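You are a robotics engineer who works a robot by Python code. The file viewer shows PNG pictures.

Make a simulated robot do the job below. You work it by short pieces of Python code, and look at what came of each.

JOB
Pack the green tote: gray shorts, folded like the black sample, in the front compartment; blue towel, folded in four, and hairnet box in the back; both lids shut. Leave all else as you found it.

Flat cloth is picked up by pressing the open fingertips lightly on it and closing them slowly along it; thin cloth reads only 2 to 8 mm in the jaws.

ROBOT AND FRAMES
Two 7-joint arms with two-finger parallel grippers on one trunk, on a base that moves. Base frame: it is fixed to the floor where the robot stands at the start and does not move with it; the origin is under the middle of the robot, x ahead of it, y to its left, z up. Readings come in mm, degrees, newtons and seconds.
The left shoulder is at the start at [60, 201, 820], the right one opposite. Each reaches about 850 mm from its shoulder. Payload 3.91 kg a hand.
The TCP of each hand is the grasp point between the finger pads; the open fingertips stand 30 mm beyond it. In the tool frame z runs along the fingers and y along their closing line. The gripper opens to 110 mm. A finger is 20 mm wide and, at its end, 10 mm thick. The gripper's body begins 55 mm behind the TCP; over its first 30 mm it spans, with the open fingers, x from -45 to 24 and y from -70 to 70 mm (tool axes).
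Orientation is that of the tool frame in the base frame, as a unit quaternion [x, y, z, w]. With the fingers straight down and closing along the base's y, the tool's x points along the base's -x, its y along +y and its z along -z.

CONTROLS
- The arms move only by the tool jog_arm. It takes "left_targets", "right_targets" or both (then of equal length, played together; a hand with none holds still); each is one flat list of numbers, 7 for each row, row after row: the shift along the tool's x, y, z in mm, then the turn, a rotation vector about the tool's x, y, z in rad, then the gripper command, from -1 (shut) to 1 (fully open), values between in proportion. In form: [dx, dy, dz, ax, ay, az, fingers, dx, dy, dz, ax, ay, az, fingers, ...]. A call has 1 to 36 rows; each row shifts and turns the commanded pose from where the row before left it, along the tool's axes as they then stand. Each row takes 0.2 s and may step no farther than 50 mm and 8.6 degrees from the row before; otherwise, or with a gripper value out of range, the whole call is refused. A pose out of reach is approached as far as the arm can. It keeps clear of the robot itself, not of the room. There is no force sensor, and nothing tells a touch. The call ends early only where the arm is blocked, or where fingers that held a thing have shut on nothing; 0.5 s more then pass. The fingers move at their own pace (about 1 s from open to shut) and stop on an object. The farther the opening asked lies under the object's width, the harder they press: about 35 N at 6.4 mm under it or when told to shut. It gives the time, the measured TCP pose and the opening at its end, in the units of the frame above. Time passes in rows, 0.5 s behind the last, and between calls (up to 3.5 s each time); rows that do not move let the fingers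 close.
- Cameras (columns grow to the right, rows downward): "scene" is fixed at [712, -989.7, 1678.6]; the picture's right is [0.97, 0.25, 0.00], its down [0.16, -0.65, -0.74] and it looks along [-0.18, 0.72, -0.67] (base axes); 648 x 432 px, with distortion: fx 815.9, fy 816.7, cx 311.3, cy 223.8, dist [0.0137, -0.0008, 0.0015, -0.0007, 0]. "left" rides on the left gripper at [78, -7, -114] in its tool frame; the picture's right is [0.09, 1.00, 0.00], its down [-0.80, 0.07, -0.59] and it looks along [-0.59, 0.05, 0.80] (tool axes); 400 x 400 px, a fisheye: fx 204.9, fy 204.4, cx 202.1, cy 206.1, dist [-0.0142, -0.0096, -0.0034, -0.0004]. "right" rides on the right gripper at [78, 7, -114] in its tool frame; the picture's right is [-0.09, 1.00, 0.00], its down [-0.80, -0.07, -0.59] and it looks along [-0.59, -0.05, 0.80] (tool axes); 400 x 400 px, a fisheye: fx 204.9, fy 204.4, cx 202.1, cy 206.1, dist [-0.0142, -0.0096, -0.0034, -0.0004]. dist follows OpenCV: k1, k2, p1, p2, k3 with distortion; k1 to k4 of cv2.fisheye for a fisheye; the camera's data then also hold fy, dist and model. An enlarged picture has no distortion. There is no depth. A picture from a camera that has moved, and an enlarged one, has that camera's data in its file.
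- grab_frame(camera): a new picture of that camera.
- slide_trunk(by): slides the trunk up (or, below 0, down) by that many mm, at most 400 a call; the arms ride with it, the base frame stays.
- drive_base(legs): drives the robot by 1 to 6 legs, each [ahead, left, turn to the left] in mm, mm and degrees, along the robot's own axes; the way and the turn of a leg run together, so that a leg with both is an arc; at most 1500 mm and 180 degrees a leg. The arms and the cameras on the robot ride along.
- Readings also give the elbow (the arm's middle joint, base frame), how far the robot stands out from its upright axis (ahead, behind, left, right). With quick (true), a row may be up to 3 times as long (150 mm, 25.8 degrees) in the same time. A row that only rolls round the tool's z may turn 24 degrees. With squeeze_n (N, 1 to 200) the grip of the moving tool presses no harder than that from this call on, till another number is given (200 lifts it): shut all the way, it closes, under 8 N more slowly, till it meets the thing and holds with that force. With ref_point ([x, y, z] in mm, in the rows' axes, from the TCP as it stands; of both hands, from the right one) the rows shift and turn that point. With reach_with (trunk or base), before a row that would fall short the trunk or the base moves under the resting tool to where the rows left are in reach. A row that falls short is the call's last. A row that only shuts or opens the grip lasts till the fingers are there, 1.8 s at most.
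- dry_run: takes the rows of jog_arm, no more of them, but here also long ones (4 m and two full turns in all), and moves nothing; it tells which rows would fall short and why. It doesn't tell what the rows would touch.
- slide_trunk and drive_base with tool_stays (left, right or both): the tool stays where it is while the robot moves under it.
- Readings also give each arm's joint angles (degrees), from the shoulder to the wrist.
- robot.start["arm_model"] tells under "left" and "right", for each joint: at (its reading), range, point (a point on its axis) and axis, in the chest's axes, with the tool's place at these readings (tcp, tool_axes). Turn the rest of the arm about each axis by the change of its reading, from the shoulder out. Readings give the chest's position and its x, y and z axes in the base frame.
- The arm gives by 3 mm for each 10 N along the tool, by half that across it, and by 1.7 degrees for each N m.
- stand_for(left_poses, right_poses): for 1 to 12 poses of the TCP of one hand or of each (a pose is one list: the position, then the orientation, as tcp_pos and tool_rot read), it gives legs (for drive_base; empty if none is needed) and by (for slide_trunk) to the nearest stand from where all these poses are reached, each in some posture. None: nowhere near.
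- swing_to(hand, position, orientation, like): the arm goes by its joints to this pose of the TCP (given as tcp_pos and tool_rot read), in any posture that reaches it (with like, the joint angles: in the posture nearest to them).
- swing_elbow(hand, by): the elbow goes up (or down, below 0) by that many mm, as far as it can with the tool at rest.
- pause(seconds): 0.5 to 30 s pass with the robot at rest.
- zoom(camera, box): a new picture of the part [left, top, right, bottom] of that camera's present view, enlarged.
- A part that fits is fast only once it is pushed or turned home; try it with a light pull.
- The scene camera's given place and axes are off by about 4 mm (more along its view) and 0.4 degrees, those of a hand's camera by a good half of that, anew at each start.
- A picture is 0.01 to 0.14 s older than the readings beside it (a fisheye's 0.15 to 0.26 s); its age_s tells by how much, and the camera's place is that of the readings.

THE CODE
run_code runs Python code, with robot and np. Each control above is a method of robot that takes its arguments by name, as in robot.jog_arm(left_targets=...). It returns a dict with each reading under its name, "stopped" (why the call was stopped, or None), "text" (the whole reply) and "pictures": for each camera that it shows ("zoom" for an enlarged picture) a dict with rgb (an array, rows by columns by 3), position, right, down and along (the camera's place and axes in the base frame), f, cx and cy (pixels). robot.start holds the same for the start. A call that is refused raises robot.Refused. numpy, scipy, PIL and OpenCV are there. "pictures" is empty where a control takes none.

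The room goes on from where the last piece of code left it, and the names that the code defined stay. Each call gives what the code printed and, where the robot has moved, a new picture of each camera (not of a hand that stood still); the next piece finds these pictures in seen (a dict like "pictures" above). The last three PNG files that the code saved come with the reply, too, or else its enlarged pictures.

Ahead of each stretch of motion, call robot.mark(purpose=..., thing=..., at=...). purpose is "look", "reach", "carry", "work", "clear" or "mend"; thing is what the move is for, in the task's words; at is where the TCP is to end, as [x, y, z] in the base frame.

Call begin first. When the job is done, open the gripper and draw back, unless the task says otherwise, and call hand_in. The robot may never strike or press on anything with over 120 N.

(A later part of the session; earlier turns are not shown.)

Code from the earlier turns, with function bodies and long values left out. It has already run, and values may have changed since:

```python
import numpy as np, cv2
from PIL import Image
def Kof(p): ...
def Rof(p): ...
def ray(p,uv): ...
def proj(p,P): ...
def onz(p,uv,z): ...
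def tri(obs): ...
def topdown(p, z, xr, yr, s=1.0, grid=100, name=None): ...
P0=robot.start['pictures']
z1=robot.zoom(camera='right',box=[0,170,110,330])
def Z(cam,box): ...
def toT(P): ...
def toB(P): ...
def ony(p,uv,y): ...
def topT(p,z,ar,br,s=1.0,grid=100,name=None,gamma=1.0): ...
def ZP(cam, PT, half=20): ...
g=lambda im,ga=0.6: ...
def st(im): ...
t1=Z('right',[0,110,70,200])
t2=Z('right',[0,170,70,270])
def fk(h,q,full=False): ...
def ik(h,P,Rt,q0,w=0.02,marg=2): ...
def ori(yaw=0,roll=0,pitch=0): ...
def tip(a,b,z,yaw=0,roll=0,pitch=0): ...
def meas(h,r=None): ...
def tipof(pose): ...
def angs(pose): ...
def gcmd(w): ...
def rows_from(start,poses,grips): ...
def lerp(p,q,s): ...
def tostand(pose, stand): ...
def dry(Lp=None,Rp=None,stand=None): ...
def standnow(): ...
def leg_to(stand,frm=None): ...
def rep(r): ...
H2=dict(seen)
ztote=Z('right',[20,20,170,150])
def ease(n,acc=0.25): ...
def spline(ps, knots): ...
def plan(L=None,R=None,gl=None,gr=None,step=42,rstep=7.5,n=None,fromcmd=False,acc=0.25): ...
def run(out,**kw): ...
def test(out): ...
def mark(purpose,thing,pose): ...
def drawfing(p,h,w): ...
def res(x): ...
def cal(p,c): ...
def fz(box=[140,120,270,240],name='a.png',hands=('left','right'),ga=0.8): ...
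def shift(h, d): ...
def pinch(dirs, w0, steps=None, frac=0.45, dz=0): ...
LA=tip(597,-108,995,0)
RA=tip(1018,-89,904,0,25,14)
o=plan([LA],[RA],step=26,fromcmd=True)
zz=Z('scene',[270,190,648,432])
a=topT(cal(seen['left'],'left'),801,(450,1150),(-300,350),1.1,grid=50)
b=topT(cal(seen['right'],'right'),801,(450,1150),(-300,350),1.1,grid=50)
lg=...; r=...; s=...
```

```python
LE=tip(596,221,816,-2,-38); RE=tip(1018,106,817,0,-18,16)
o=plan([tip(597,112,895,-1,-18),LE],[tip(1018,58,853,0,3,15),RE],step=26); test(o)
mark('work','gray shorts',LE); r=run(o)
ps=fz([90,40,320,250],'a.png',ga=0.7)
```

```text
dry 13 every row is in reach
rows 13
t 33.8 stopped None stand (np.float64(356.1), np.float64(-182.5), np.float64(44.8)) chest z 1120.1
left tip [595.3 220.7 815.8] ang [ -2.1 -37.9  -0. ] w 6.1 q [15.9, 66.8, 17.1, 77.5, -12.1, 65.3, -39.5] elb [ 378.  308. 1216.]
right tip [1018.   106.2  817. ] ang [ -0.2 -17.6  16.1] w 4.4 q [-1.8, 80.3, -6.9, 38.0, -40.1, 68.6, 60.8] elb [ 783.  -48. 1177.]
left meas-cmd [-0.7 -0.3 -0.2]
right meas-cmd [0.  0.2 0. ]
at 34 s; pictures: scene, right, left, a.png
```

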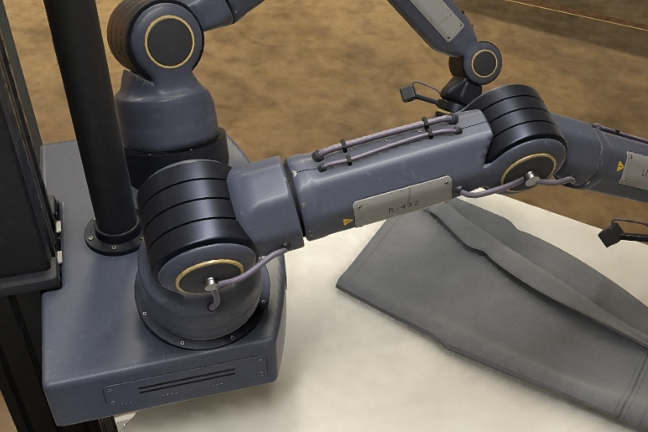

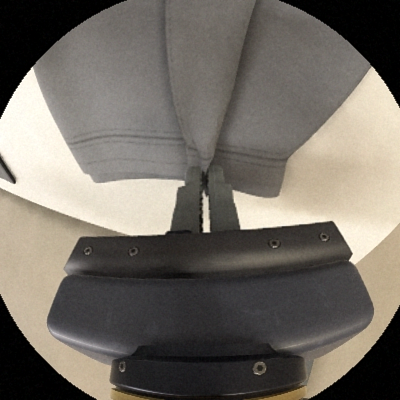

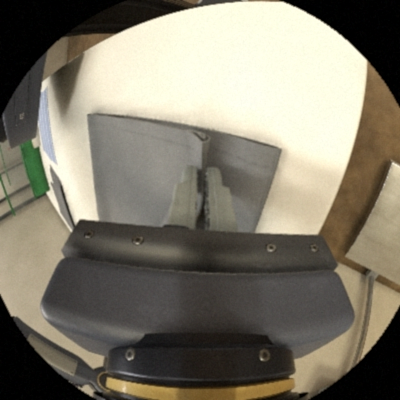

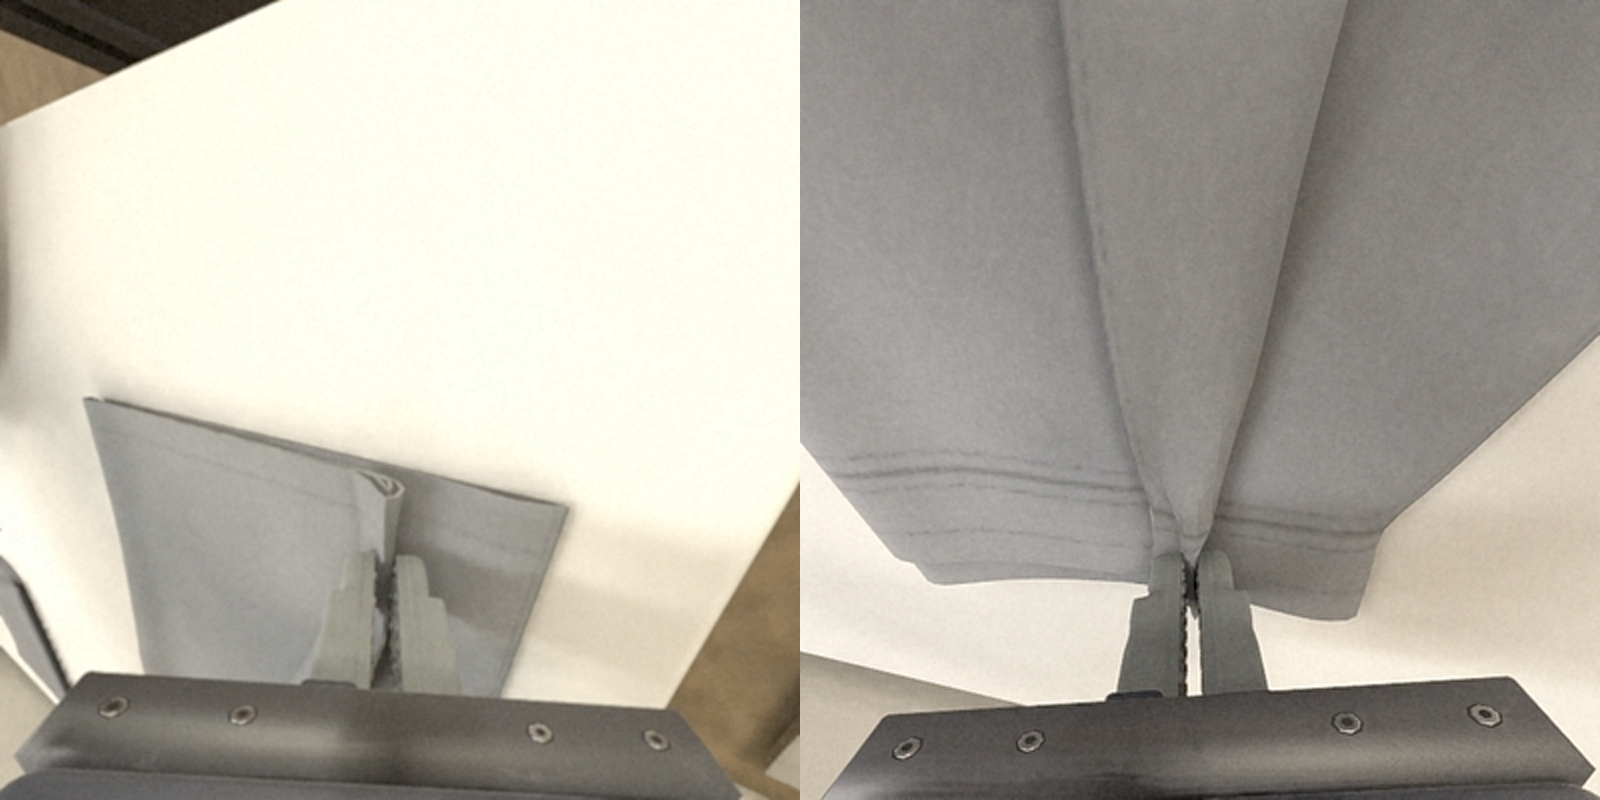

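```python
a=topT(cal(seen['left'],'left'),804,(500,1100),(-150,330),1.3,grid=50); b=topT(cal(seen['right'],'right'),804,(500,1100),(-150,330),1.3,grid=50); c=topT(cal(seen['scene'],'scene'),804,(500,1100),(-150,330),1.3,grid=50)
Image.fromarray(np.hstack([a,b,c])).save('c.png')
zz=Z('scene',[320,180,648,432]); Image.fromarray(cv2.resize(g(zz['rgb'],0.8),None,fx=2,fy=2,interpolation=cv2.INTER_CUBIC)).save('b.png')
```

```text
at 34 s; pictures: c.png, b.png
```

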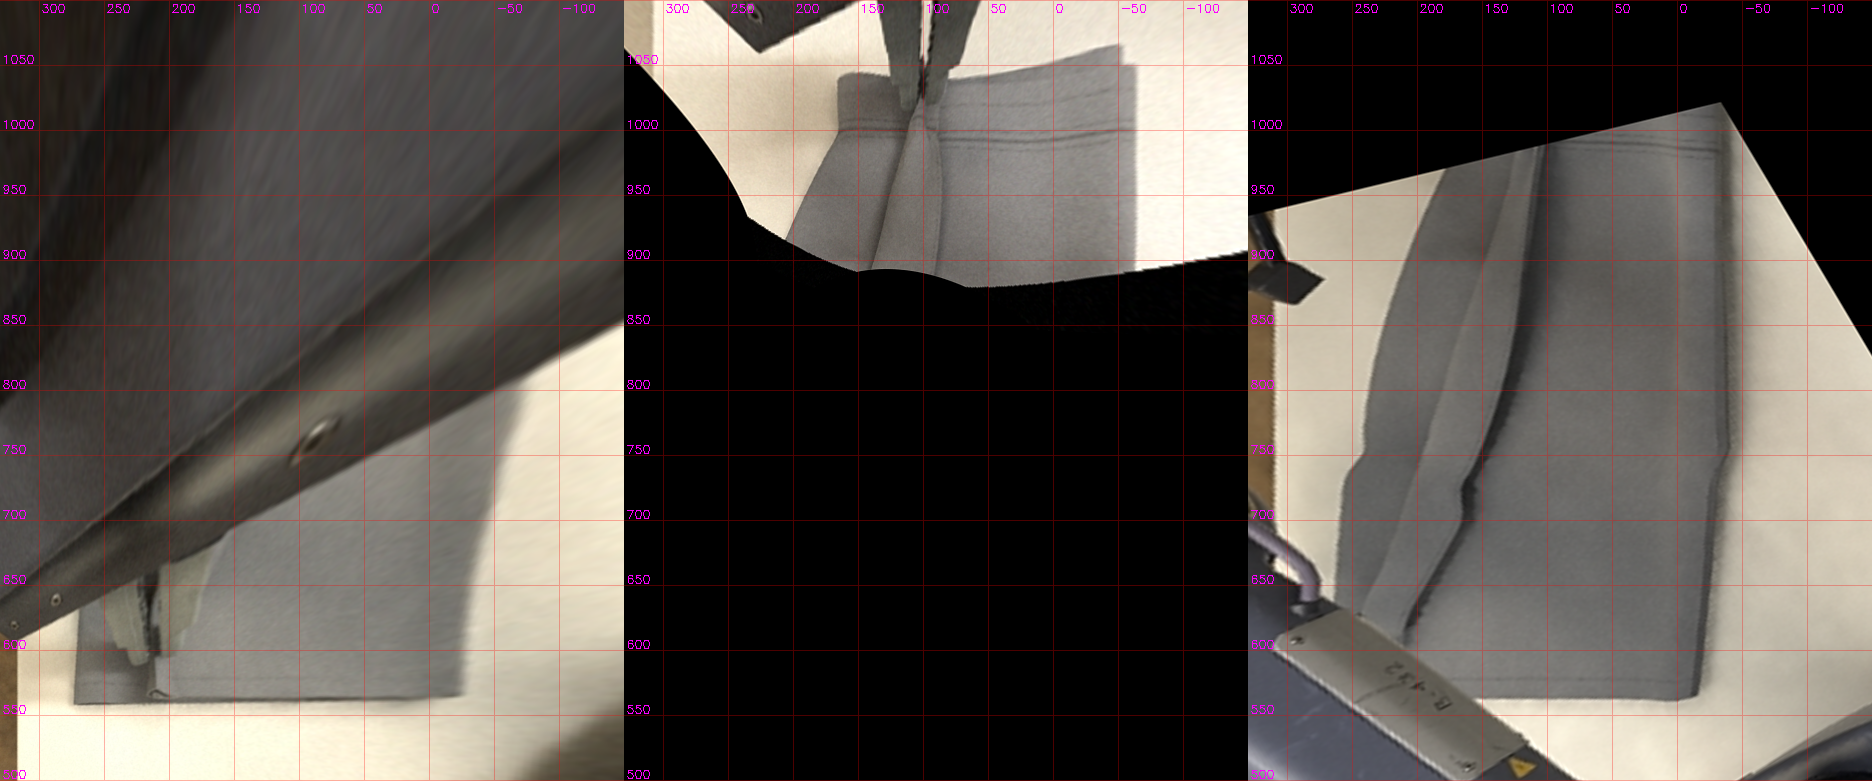

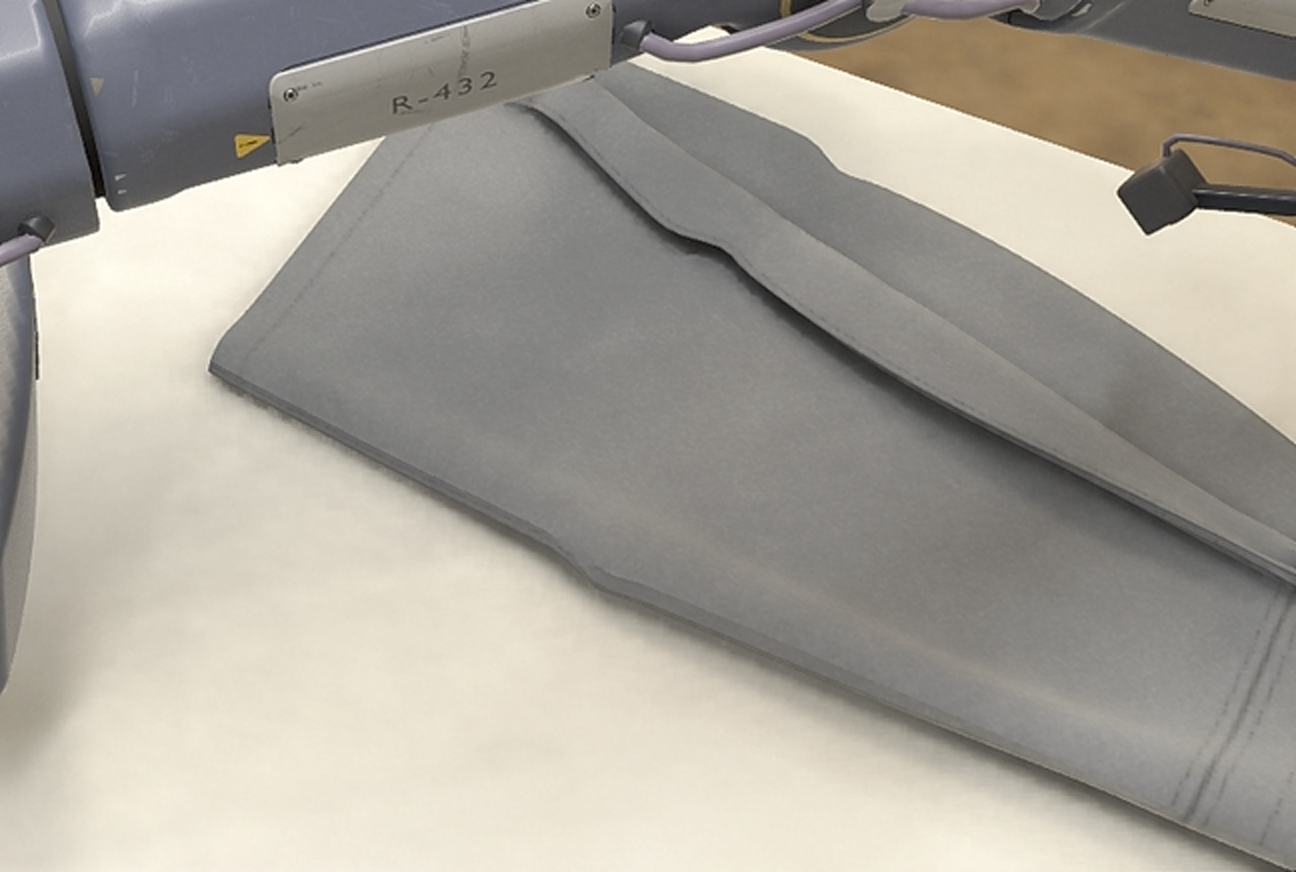

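```python
Lc=tip(596,275,900,-2,-25); Rc=tip(1016,135,900,0,-8,18)
o=plan([tip(596,226,822,-2,-38),tip(596,262,840,-2,-35),Lc],[tip(1018,110,821,0,-17,16),tip(1017,135,840,0,-10,17),Rc],gl=lambda s:min(50,14+s*110),gr=lambda s:min(50,14+s*110),step=14,fromcmd=True,acc=0.5); test(o)
mark('clear','gray shorts',Lc); r=run(o)
```

```text
dry 11 every row is in reach
rows 11
t 37.0 stopped None stand (np.float64(356.1), np.float64(-182.5), np.float64(44.8)) chest z 1120.1
left tip [594.7 275.2 899.2] ang [ -2.  -25.2   0.2] w 50.4 q [11.5, 53.0, 15.4, 79.9, -15.6, 67.2, -35.5] elb [ 358.  281. 1293.]
right tip [1016.1  135.4  900. ] ang [-0.1 -8.4 17.9] w 50.5 q [-4.6, 68.4, -5.2, 46.6, -38.0, 64.4, 62.2] elb [ 775.  -68. 1246.]
left meas-cmd [-1.3  0.2 -0.8]
right meas-cmd [ 0.1  0.4 -0. ]
at 37 s; pictures: scene, right, left
```

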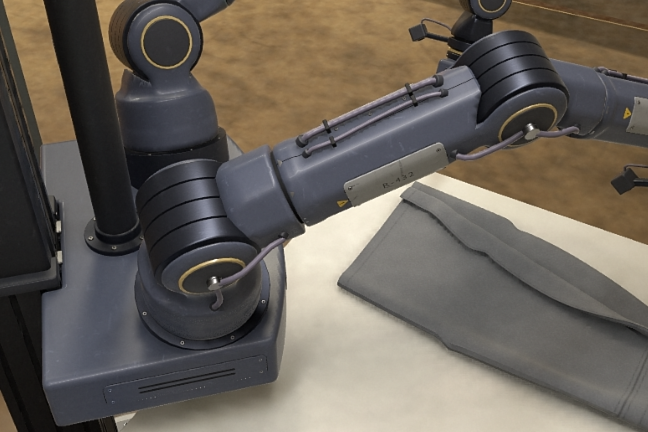

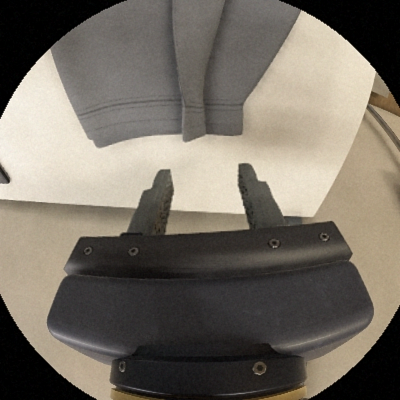

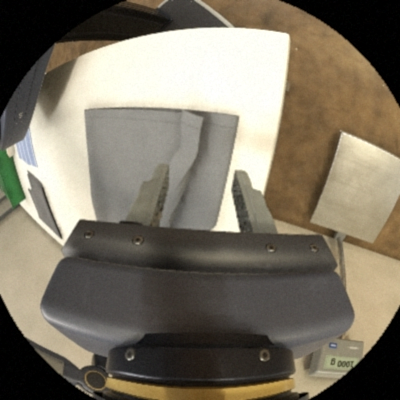

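```python
H4=dict(seen)
zz=Z('scene',[370,170,648,370]); 
zl=Z('left',[140,90,260,220]); zr=Z('right',[140,20,280,160])
Image.fromarray(cv2.resize(g(zz['rgb'],0.8),None,fx=2,fy=2,interpolation=cv2.INTER_CUBIC)).save('b.png')
Image.fromarray(np.hstack([cv2.resize(g(p['rgb'],.7),None,fx=2,fy=2,interpolation=cv2.INTER_CUBIC) for p in(zl,zr)])).save('a.png')
a=topT(cal(seen['left'],'left'),820,(500,1100),(-150,330),1.3,grid=50); b=topT(cal(seen['right'],'right'),820,(500,1100),(-150,330),1.3,grid=50); c=topT(cal(seen['scene'],'scene'),820,(500,1100),(-150,330),1.3,grid=50)
Image.fromarray(np.hstack([a,b,c])).save('c.png')
```

```text
at 37 s; pictures: b.png, a.png, c.png
```

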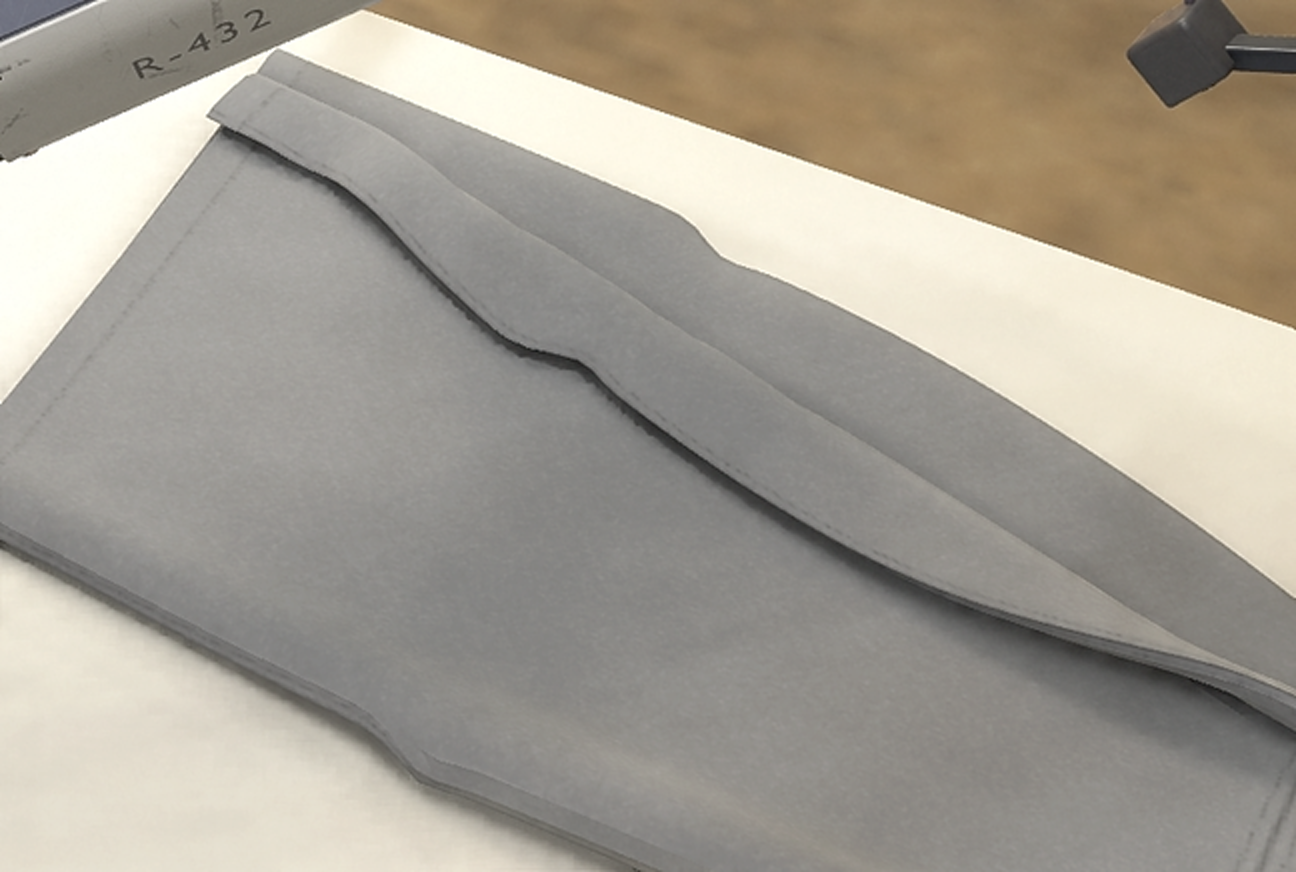

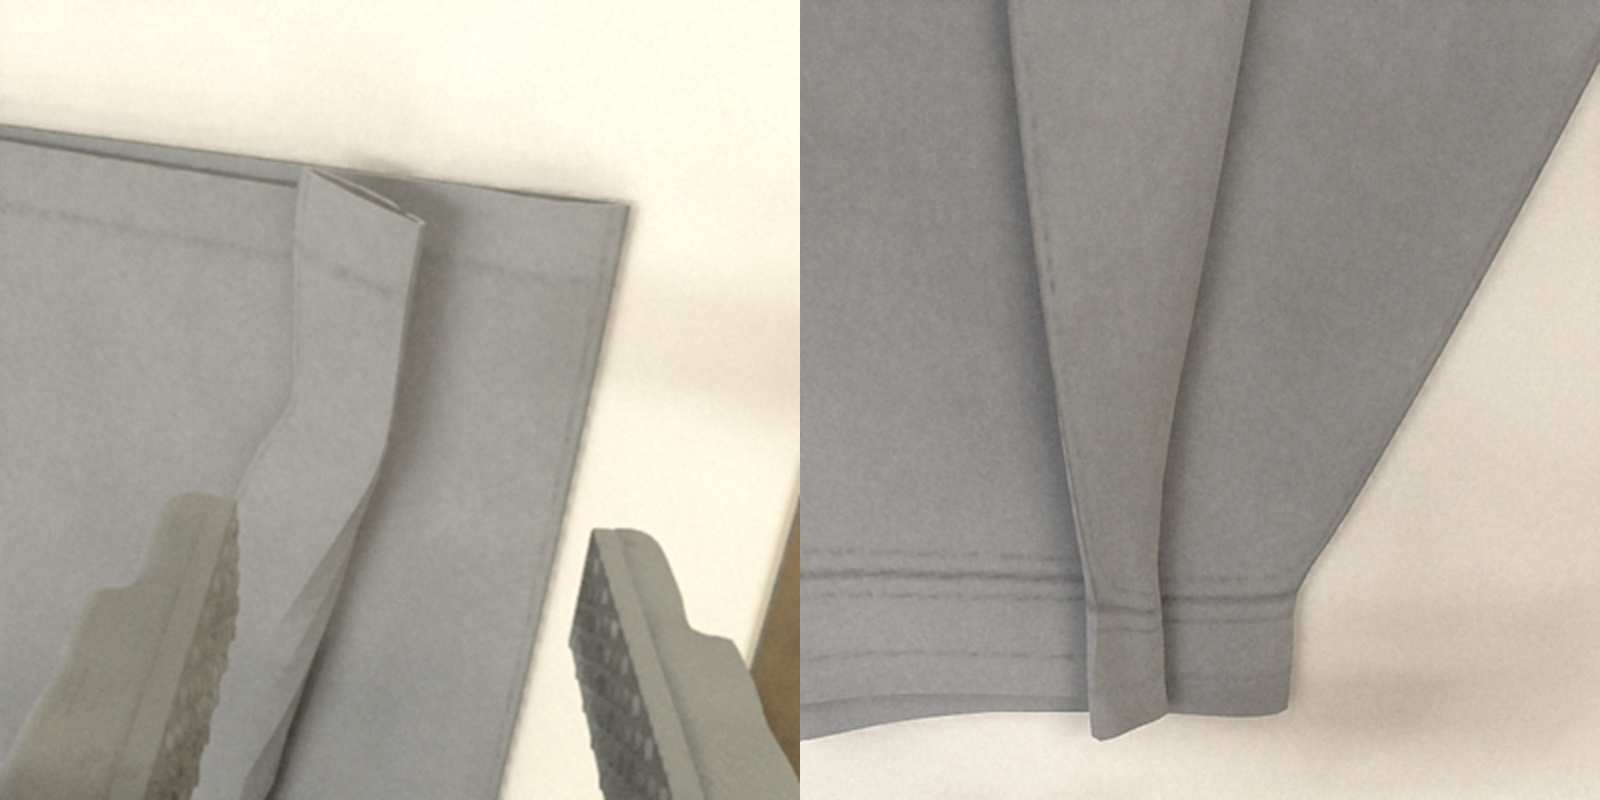

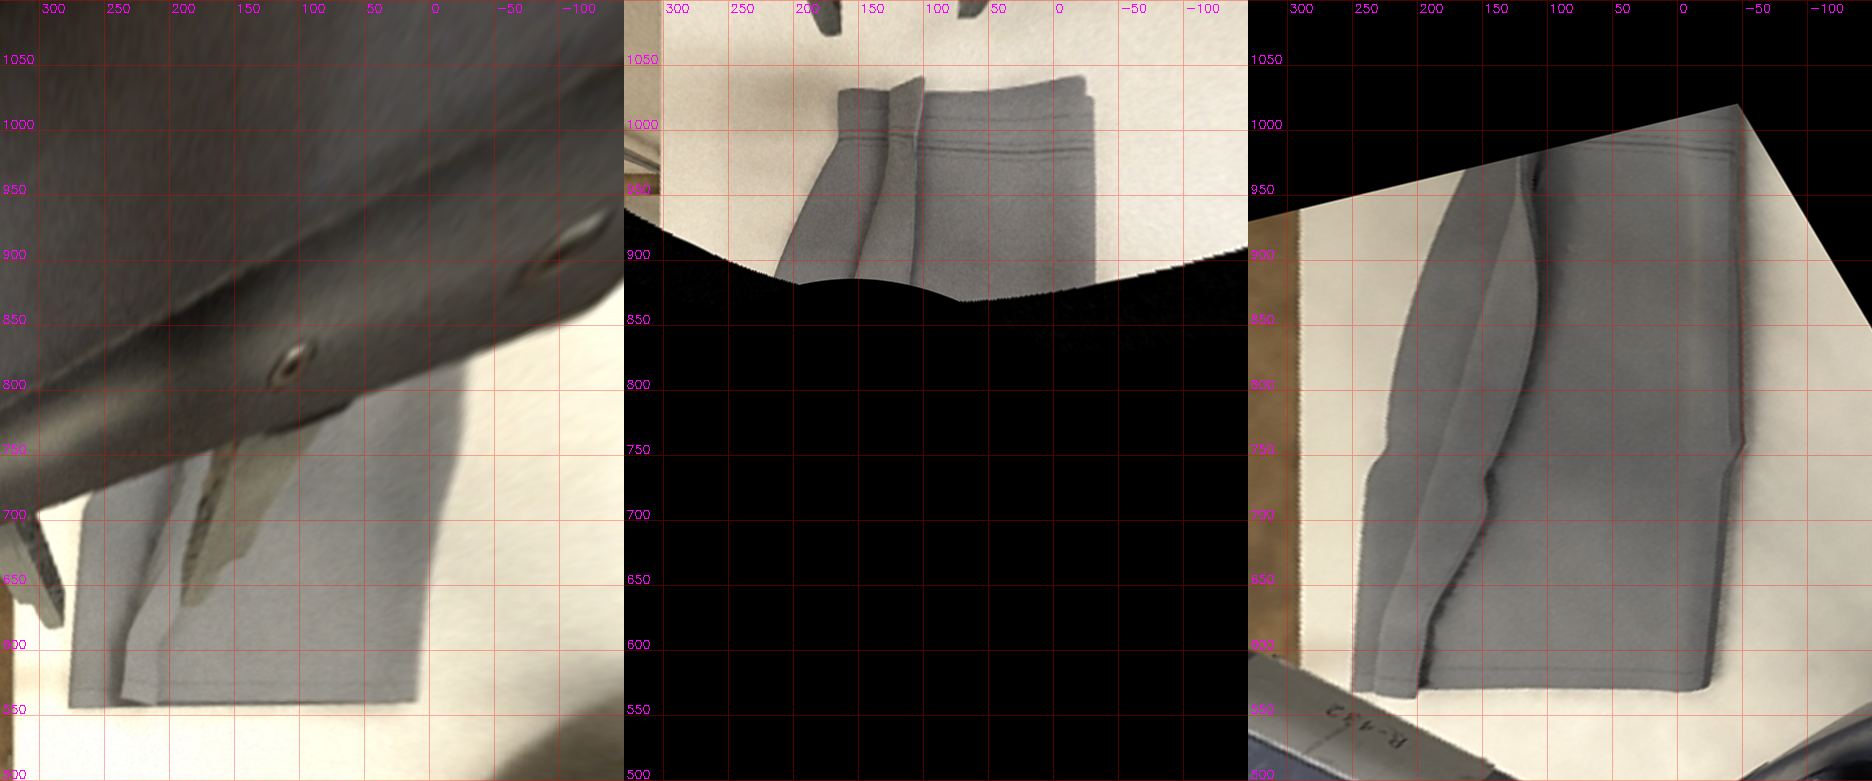

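```python
Ls=tip(780,95,809,76); Rh=tip(1018,-30,930,0,0,15)
o=plan([tip(740,110,880,60,-3),Ls],[tip(1018,0,925,0,-2,16),Rh],gl=110,gr=50,step=36,fromcmd=True); test(o)
mark('mend','gray shorts',Ls); r=run(o)
ps=fz([80,100,320,250],'a.png',hands=('left',),ga=0.7)
```

```text
dry 13 every row is in reach
rows 13
t 40.8 stopped None stand (np.float64(356.2), np.float64(-182.6), np.float64(44.8)) chest z 1120.5
left tip [779.6  94.3 808.5] ang [75.9 -0.2  0.1] w 109.6 q [-39.8, 77.0, -14.1, 69.9, -3.7, 45.0, 68.9] elb [ 556.   66. 1264.]
right tip [1017.7  -29.7  929.9] ang [-0.   0.2 14.8] w 50.5 q [10.0, 40.8, -3.2, 84.2, -37.7, 43.1, 56.4] elb [ 781. -210. 1348.]
left meas-cmd [-0.4 -0.7 -0.5]
right meas-cmd [-0.3  0.3 -0.1]
at 41 s; pictures: scene, right, left, a.png
```

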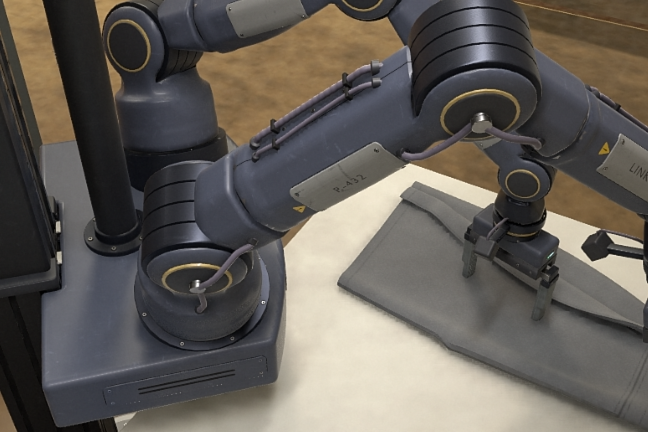

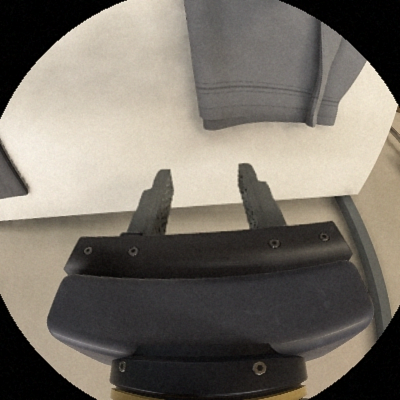

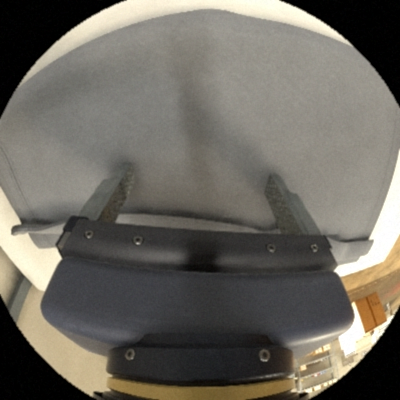

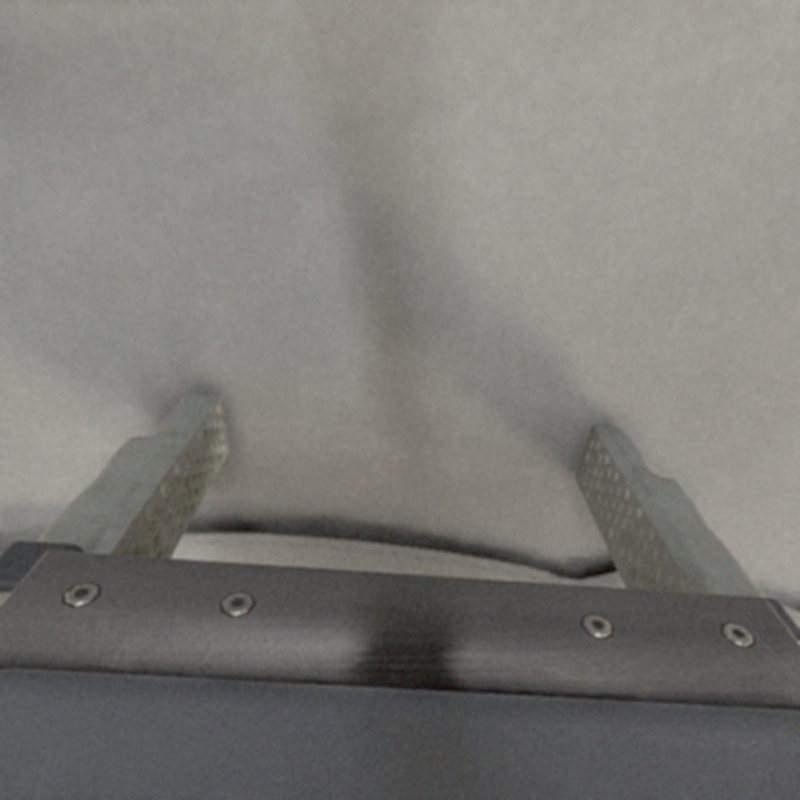

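```python
o=plan([tip(785,115,811,76),tip(800,175,812,76),tip(815,235,818,76),tip(824,270,850,76)],step=16,fromcmd=True); test(o)
mark('mend','gray shorts',tip(824,270,850,76)); r=run(o)
```

```text
dry 14 every row is in reach
rows 14
t 44.7 stopped None stand (np.float64(356.1), np.float64(-182.5), np.float64(44.8)) chest z 1120.5
left tip [823.  269.7 849.5] ang [75.9  0.  -0. ] w 109.6 q [-22.1, 84.3, -14.2, 33.5, -5.0, 69.3, 52.7] elb [ 551.  153. 1196.]
right tip [1017.6  -29.8  929.9] ang [-0.   0.2 15. ] w 50.5 q [10.0, 40.7, -3.2, 84.3, -37.7, 43.0, 56.4] elb [ 781. -210. 1348.]
left meas-cmd [-1.  -0.3 -0.5]
at 45 s; pictures: scene, left
```

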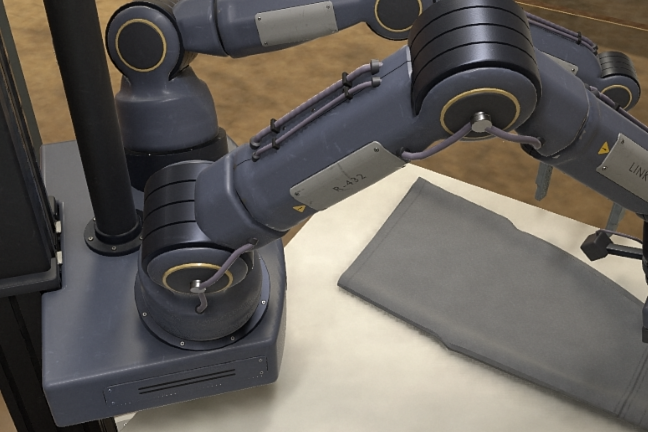

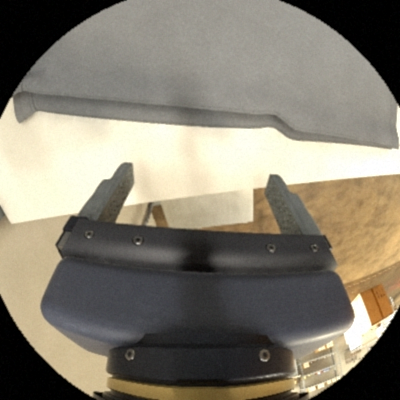

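```python
def grab(c): return cal(robot.grab_frame(camera=c)['pictures'][c],c)
H5={c:grab(c) for c in('scene','left','right')}
Image.fromarray(np.hstack([topT(H5[c],806,(500,1100),(-150,330),1.3,grid=50) for c in('left','right','scene')])).save('c.png')
zr=Z('right',[180,40,380,160]); Image.fromarray(cv2.resize(g(zr['rgb'],.7),None,fx=2,fy=2,interpolation=cv2.INTER_CUBIC)).save('b.png')
Image.fromarray(np.hstack([cv2.resize(g(p['rgb'],.8),None,fx=1.5,fy=1.5,interpolation=cv2.INTER_CUBIC) for p in(t1,t2,ztote)])).save('a.png')
```

```text
at 45 s; pictures: c.png, b.png, a.png
```

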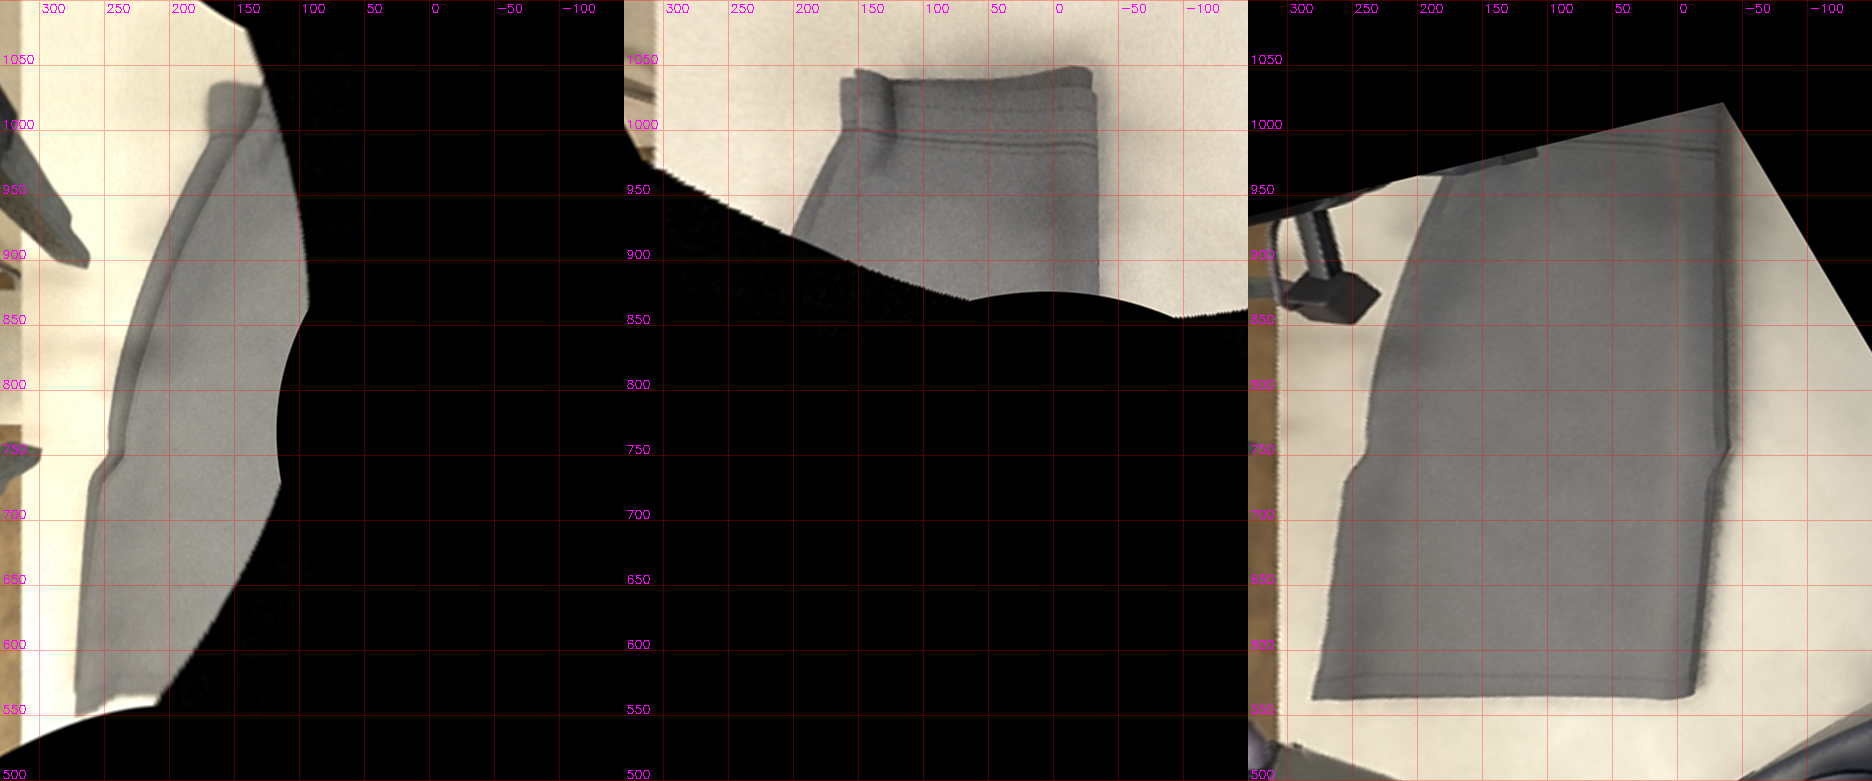

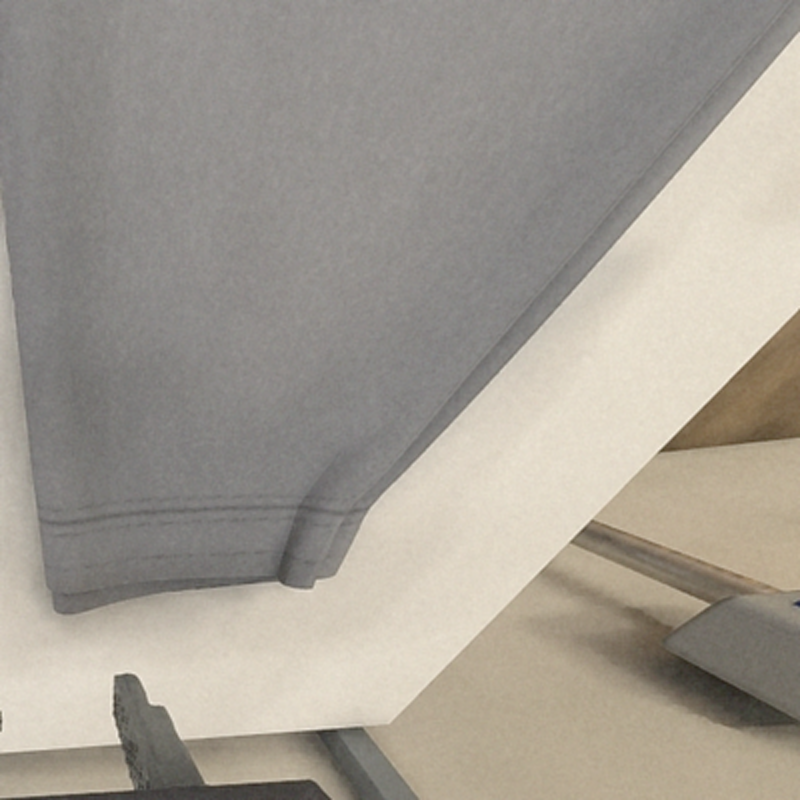

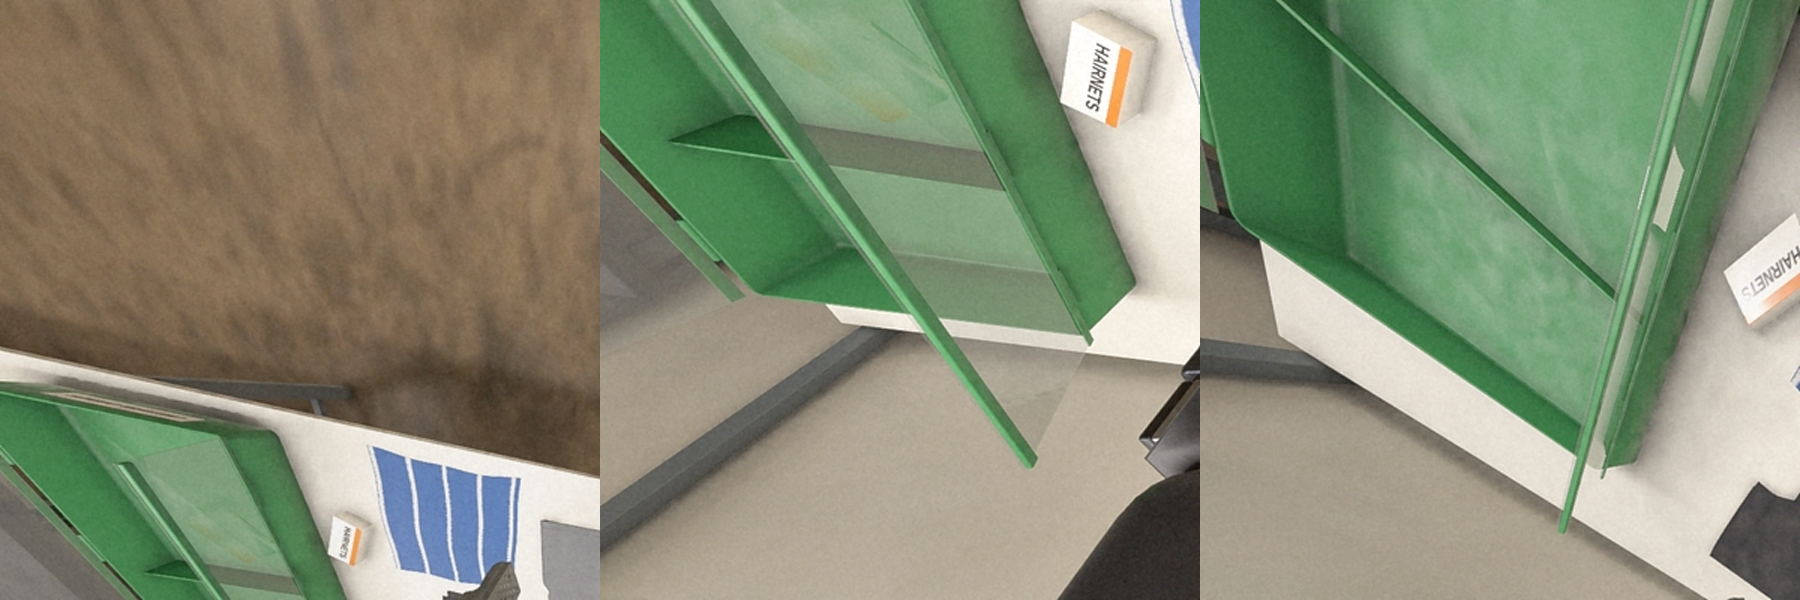

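```python
T1,T2,T3=cal(t1,'right'),cal(t2,'right'),cal(ztote,'right')
def tt(n,*o):
    X,e=tri([(p,(np.array(uv)+0.5)/1.5-0.5) for p,uv in o]); print(n,toT(X).round(0),e); return toT(X)
tt('lidL top far',(T2,(430,466)),(T3,(363,531)))
tt('hingeL far',(T2,(490,343)),(T3,(404,477)))
tt('bottom far L',(T2,(536,285)),(T3,(438,462)))
tt('rim far R',(T2,(155,292)),(T3,(42,225)))
tt('floor far R',(T2,(238,243)),(T3,(149,255)))
tt('table far R',(T2,(241,322)),(T3,(79,336)))
tt('box top far R',(T2,(461,101)),(T3,(524,264)))
tt('box top far L',(T2,(515,128)),(T3,(550,325)))
def oz(p,uv,z): return toT(onz(p,(np.array(uv,float)+0.5)/1.5-0.5,z)).round(0)
for z in (870,885,900): print(z,'div',oz(T2,[(70,141),(403,189)],z).tolist(),oz(T3,[(75,0),(417,300)],z).tolist())
print('div floor',oz(T2,[(152,116),(383,152)],803))
print('front bottom L',oz(T1,[(276,433)],799),'floor front R',oz(T1,[(62,407)],803))
for z in (900,910,920): print('rim front',z,oz(T1,[(218,436),(0,381),(100,405)],z).tolist())
print('lid top near',oz(T1,[(122,464)],1100))
```

```text
lidL top far [1038. -798. 1078.] [0.3, 0.3]
hingeL far [1038. -855.  912.] [0.5, 0.5]
bottom far L [1027. -860.  814.] [0.4, 0.4]
rim far R [ 1041. -1246.   896.] [3.4, 3.4]
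floor far R [ 1036. -1245.   803.] [1.3, 1.3]
table far R [ 1217. -1342.   797.] [1.3, 1.3]
box top far R [ 720. -833.  841.] [2.0, 2.0]
box top far L [ 745. -783.  841.] [1.1, 1.1]
870 div [[836.0, -1237.0, 870.0], [834.0, -909.0, 870.0]] [[842.0, -1213.0, 870.0], [836.0, -915.0, 870.0]]
885 div [[822.0, -1211.0, 885.0], [820.0, -892.0, 885.0]] [[839.0, -1197.0, 885.0], [833.0, -907.0, 885.0]]
900 div [[809.0, -1186.0, 900.0], [807.0, -875.0, 900.0]] [[836.0, -1181.0, 900.0], [831.0, -899.0, 900.0]]
div floor [[  838. -1232.   803.]
 [  839.  -987.   803.]]
front bottom L [[ 489. -873.  799.]] floor front R [[  520. -1240.   803.]]
rim front 900 [[485.0, -872.0, 900.0], [468.0, -1153.0, 900.0], [474.0, -1029.0, 900.0]]
rim front 910 [[482.0, -861.0, 910.0], [465.0, -1136.0, 910.0], [471.0, -1015.0, 910.0]]
rim front 920 [[479.0, -849.0, 920.0], [463.0, -1119.0, 920.0], [468.0, -1000.0, 920.0]]
lid top near [[ 473. -764. 1100.]]
at 45 s; pictures: none, as the robot has not moved
```

```python
S0c=cal(P0['scene'],'scene'); tcp0=np.array([506.8,74.2,996.4])
for n,uv,y in [('cam left',(577,18),67),('cam bottom',(594,40),60),('box right near',(772,95),50),('box right far',(777,68),98),('box bottom',(765,122),50),('body left',(667,100),10),('wrist l',(670,20),74),('wrist r',(763,15),74)]:
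    X=ony(S0c,[(np.array(uv)+.5)/2-.5],y)[0]; print(n,'tool x',-(X[0]-tcp0[0]),'height over tcp',X[2]-tcp0[2])
im=np.hstack([cv2.resize(g(np.rot90(p['rgb'],2),.8),None,fx=2,fy=2,interpolation=cv2.INTER_CUBIC) for p in(z1['pictures']['zoom'],t2)]); Image.fromarray(im).save('a.png')
zt=Z('right',[0,130,60,230]); zt2=Z('left',[0,100,80,220])
Image.fromarray(np.hstack([cv2.resize(g(np.rot90(p['rgb'],2),.8),None,fx=2,fy=2,interpolation=cv2.INTER_CUBIC) for p in(zt,zt2)])).save('b.png')
Image.fromarray(cv2.resize(np.rot90(H2['right']['rgb'],2)[200:400,200:400],None,fx=4,fy=4,interpolation=cv2.INTER_CUBIC)).save('c.png')
```

```text
cam left tool x 100.80000000000001 height over tcp 116.60000000000002
cam bottom tool x 85.80000000000001 height over tcp 103.60000000000002
box right near tool x -49.19999999999999 height over tcp 83.60000000000002
box right far tool x -44.19999999999999 height over tcp 78.60000000000002
box bottom tool x -45.19999999999999 height over tcp 60.60000000000002
body left tool x 19.80000000000001 height over tcp 91.60000000000002
wrist l tool x 32.80000000000001 height over tcp 119.60000000000002
wrist r tool x -35.19999999999999 height over tcp 132.60000000000002
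at 45 s; pictures: a.png, b.png, c.png
```

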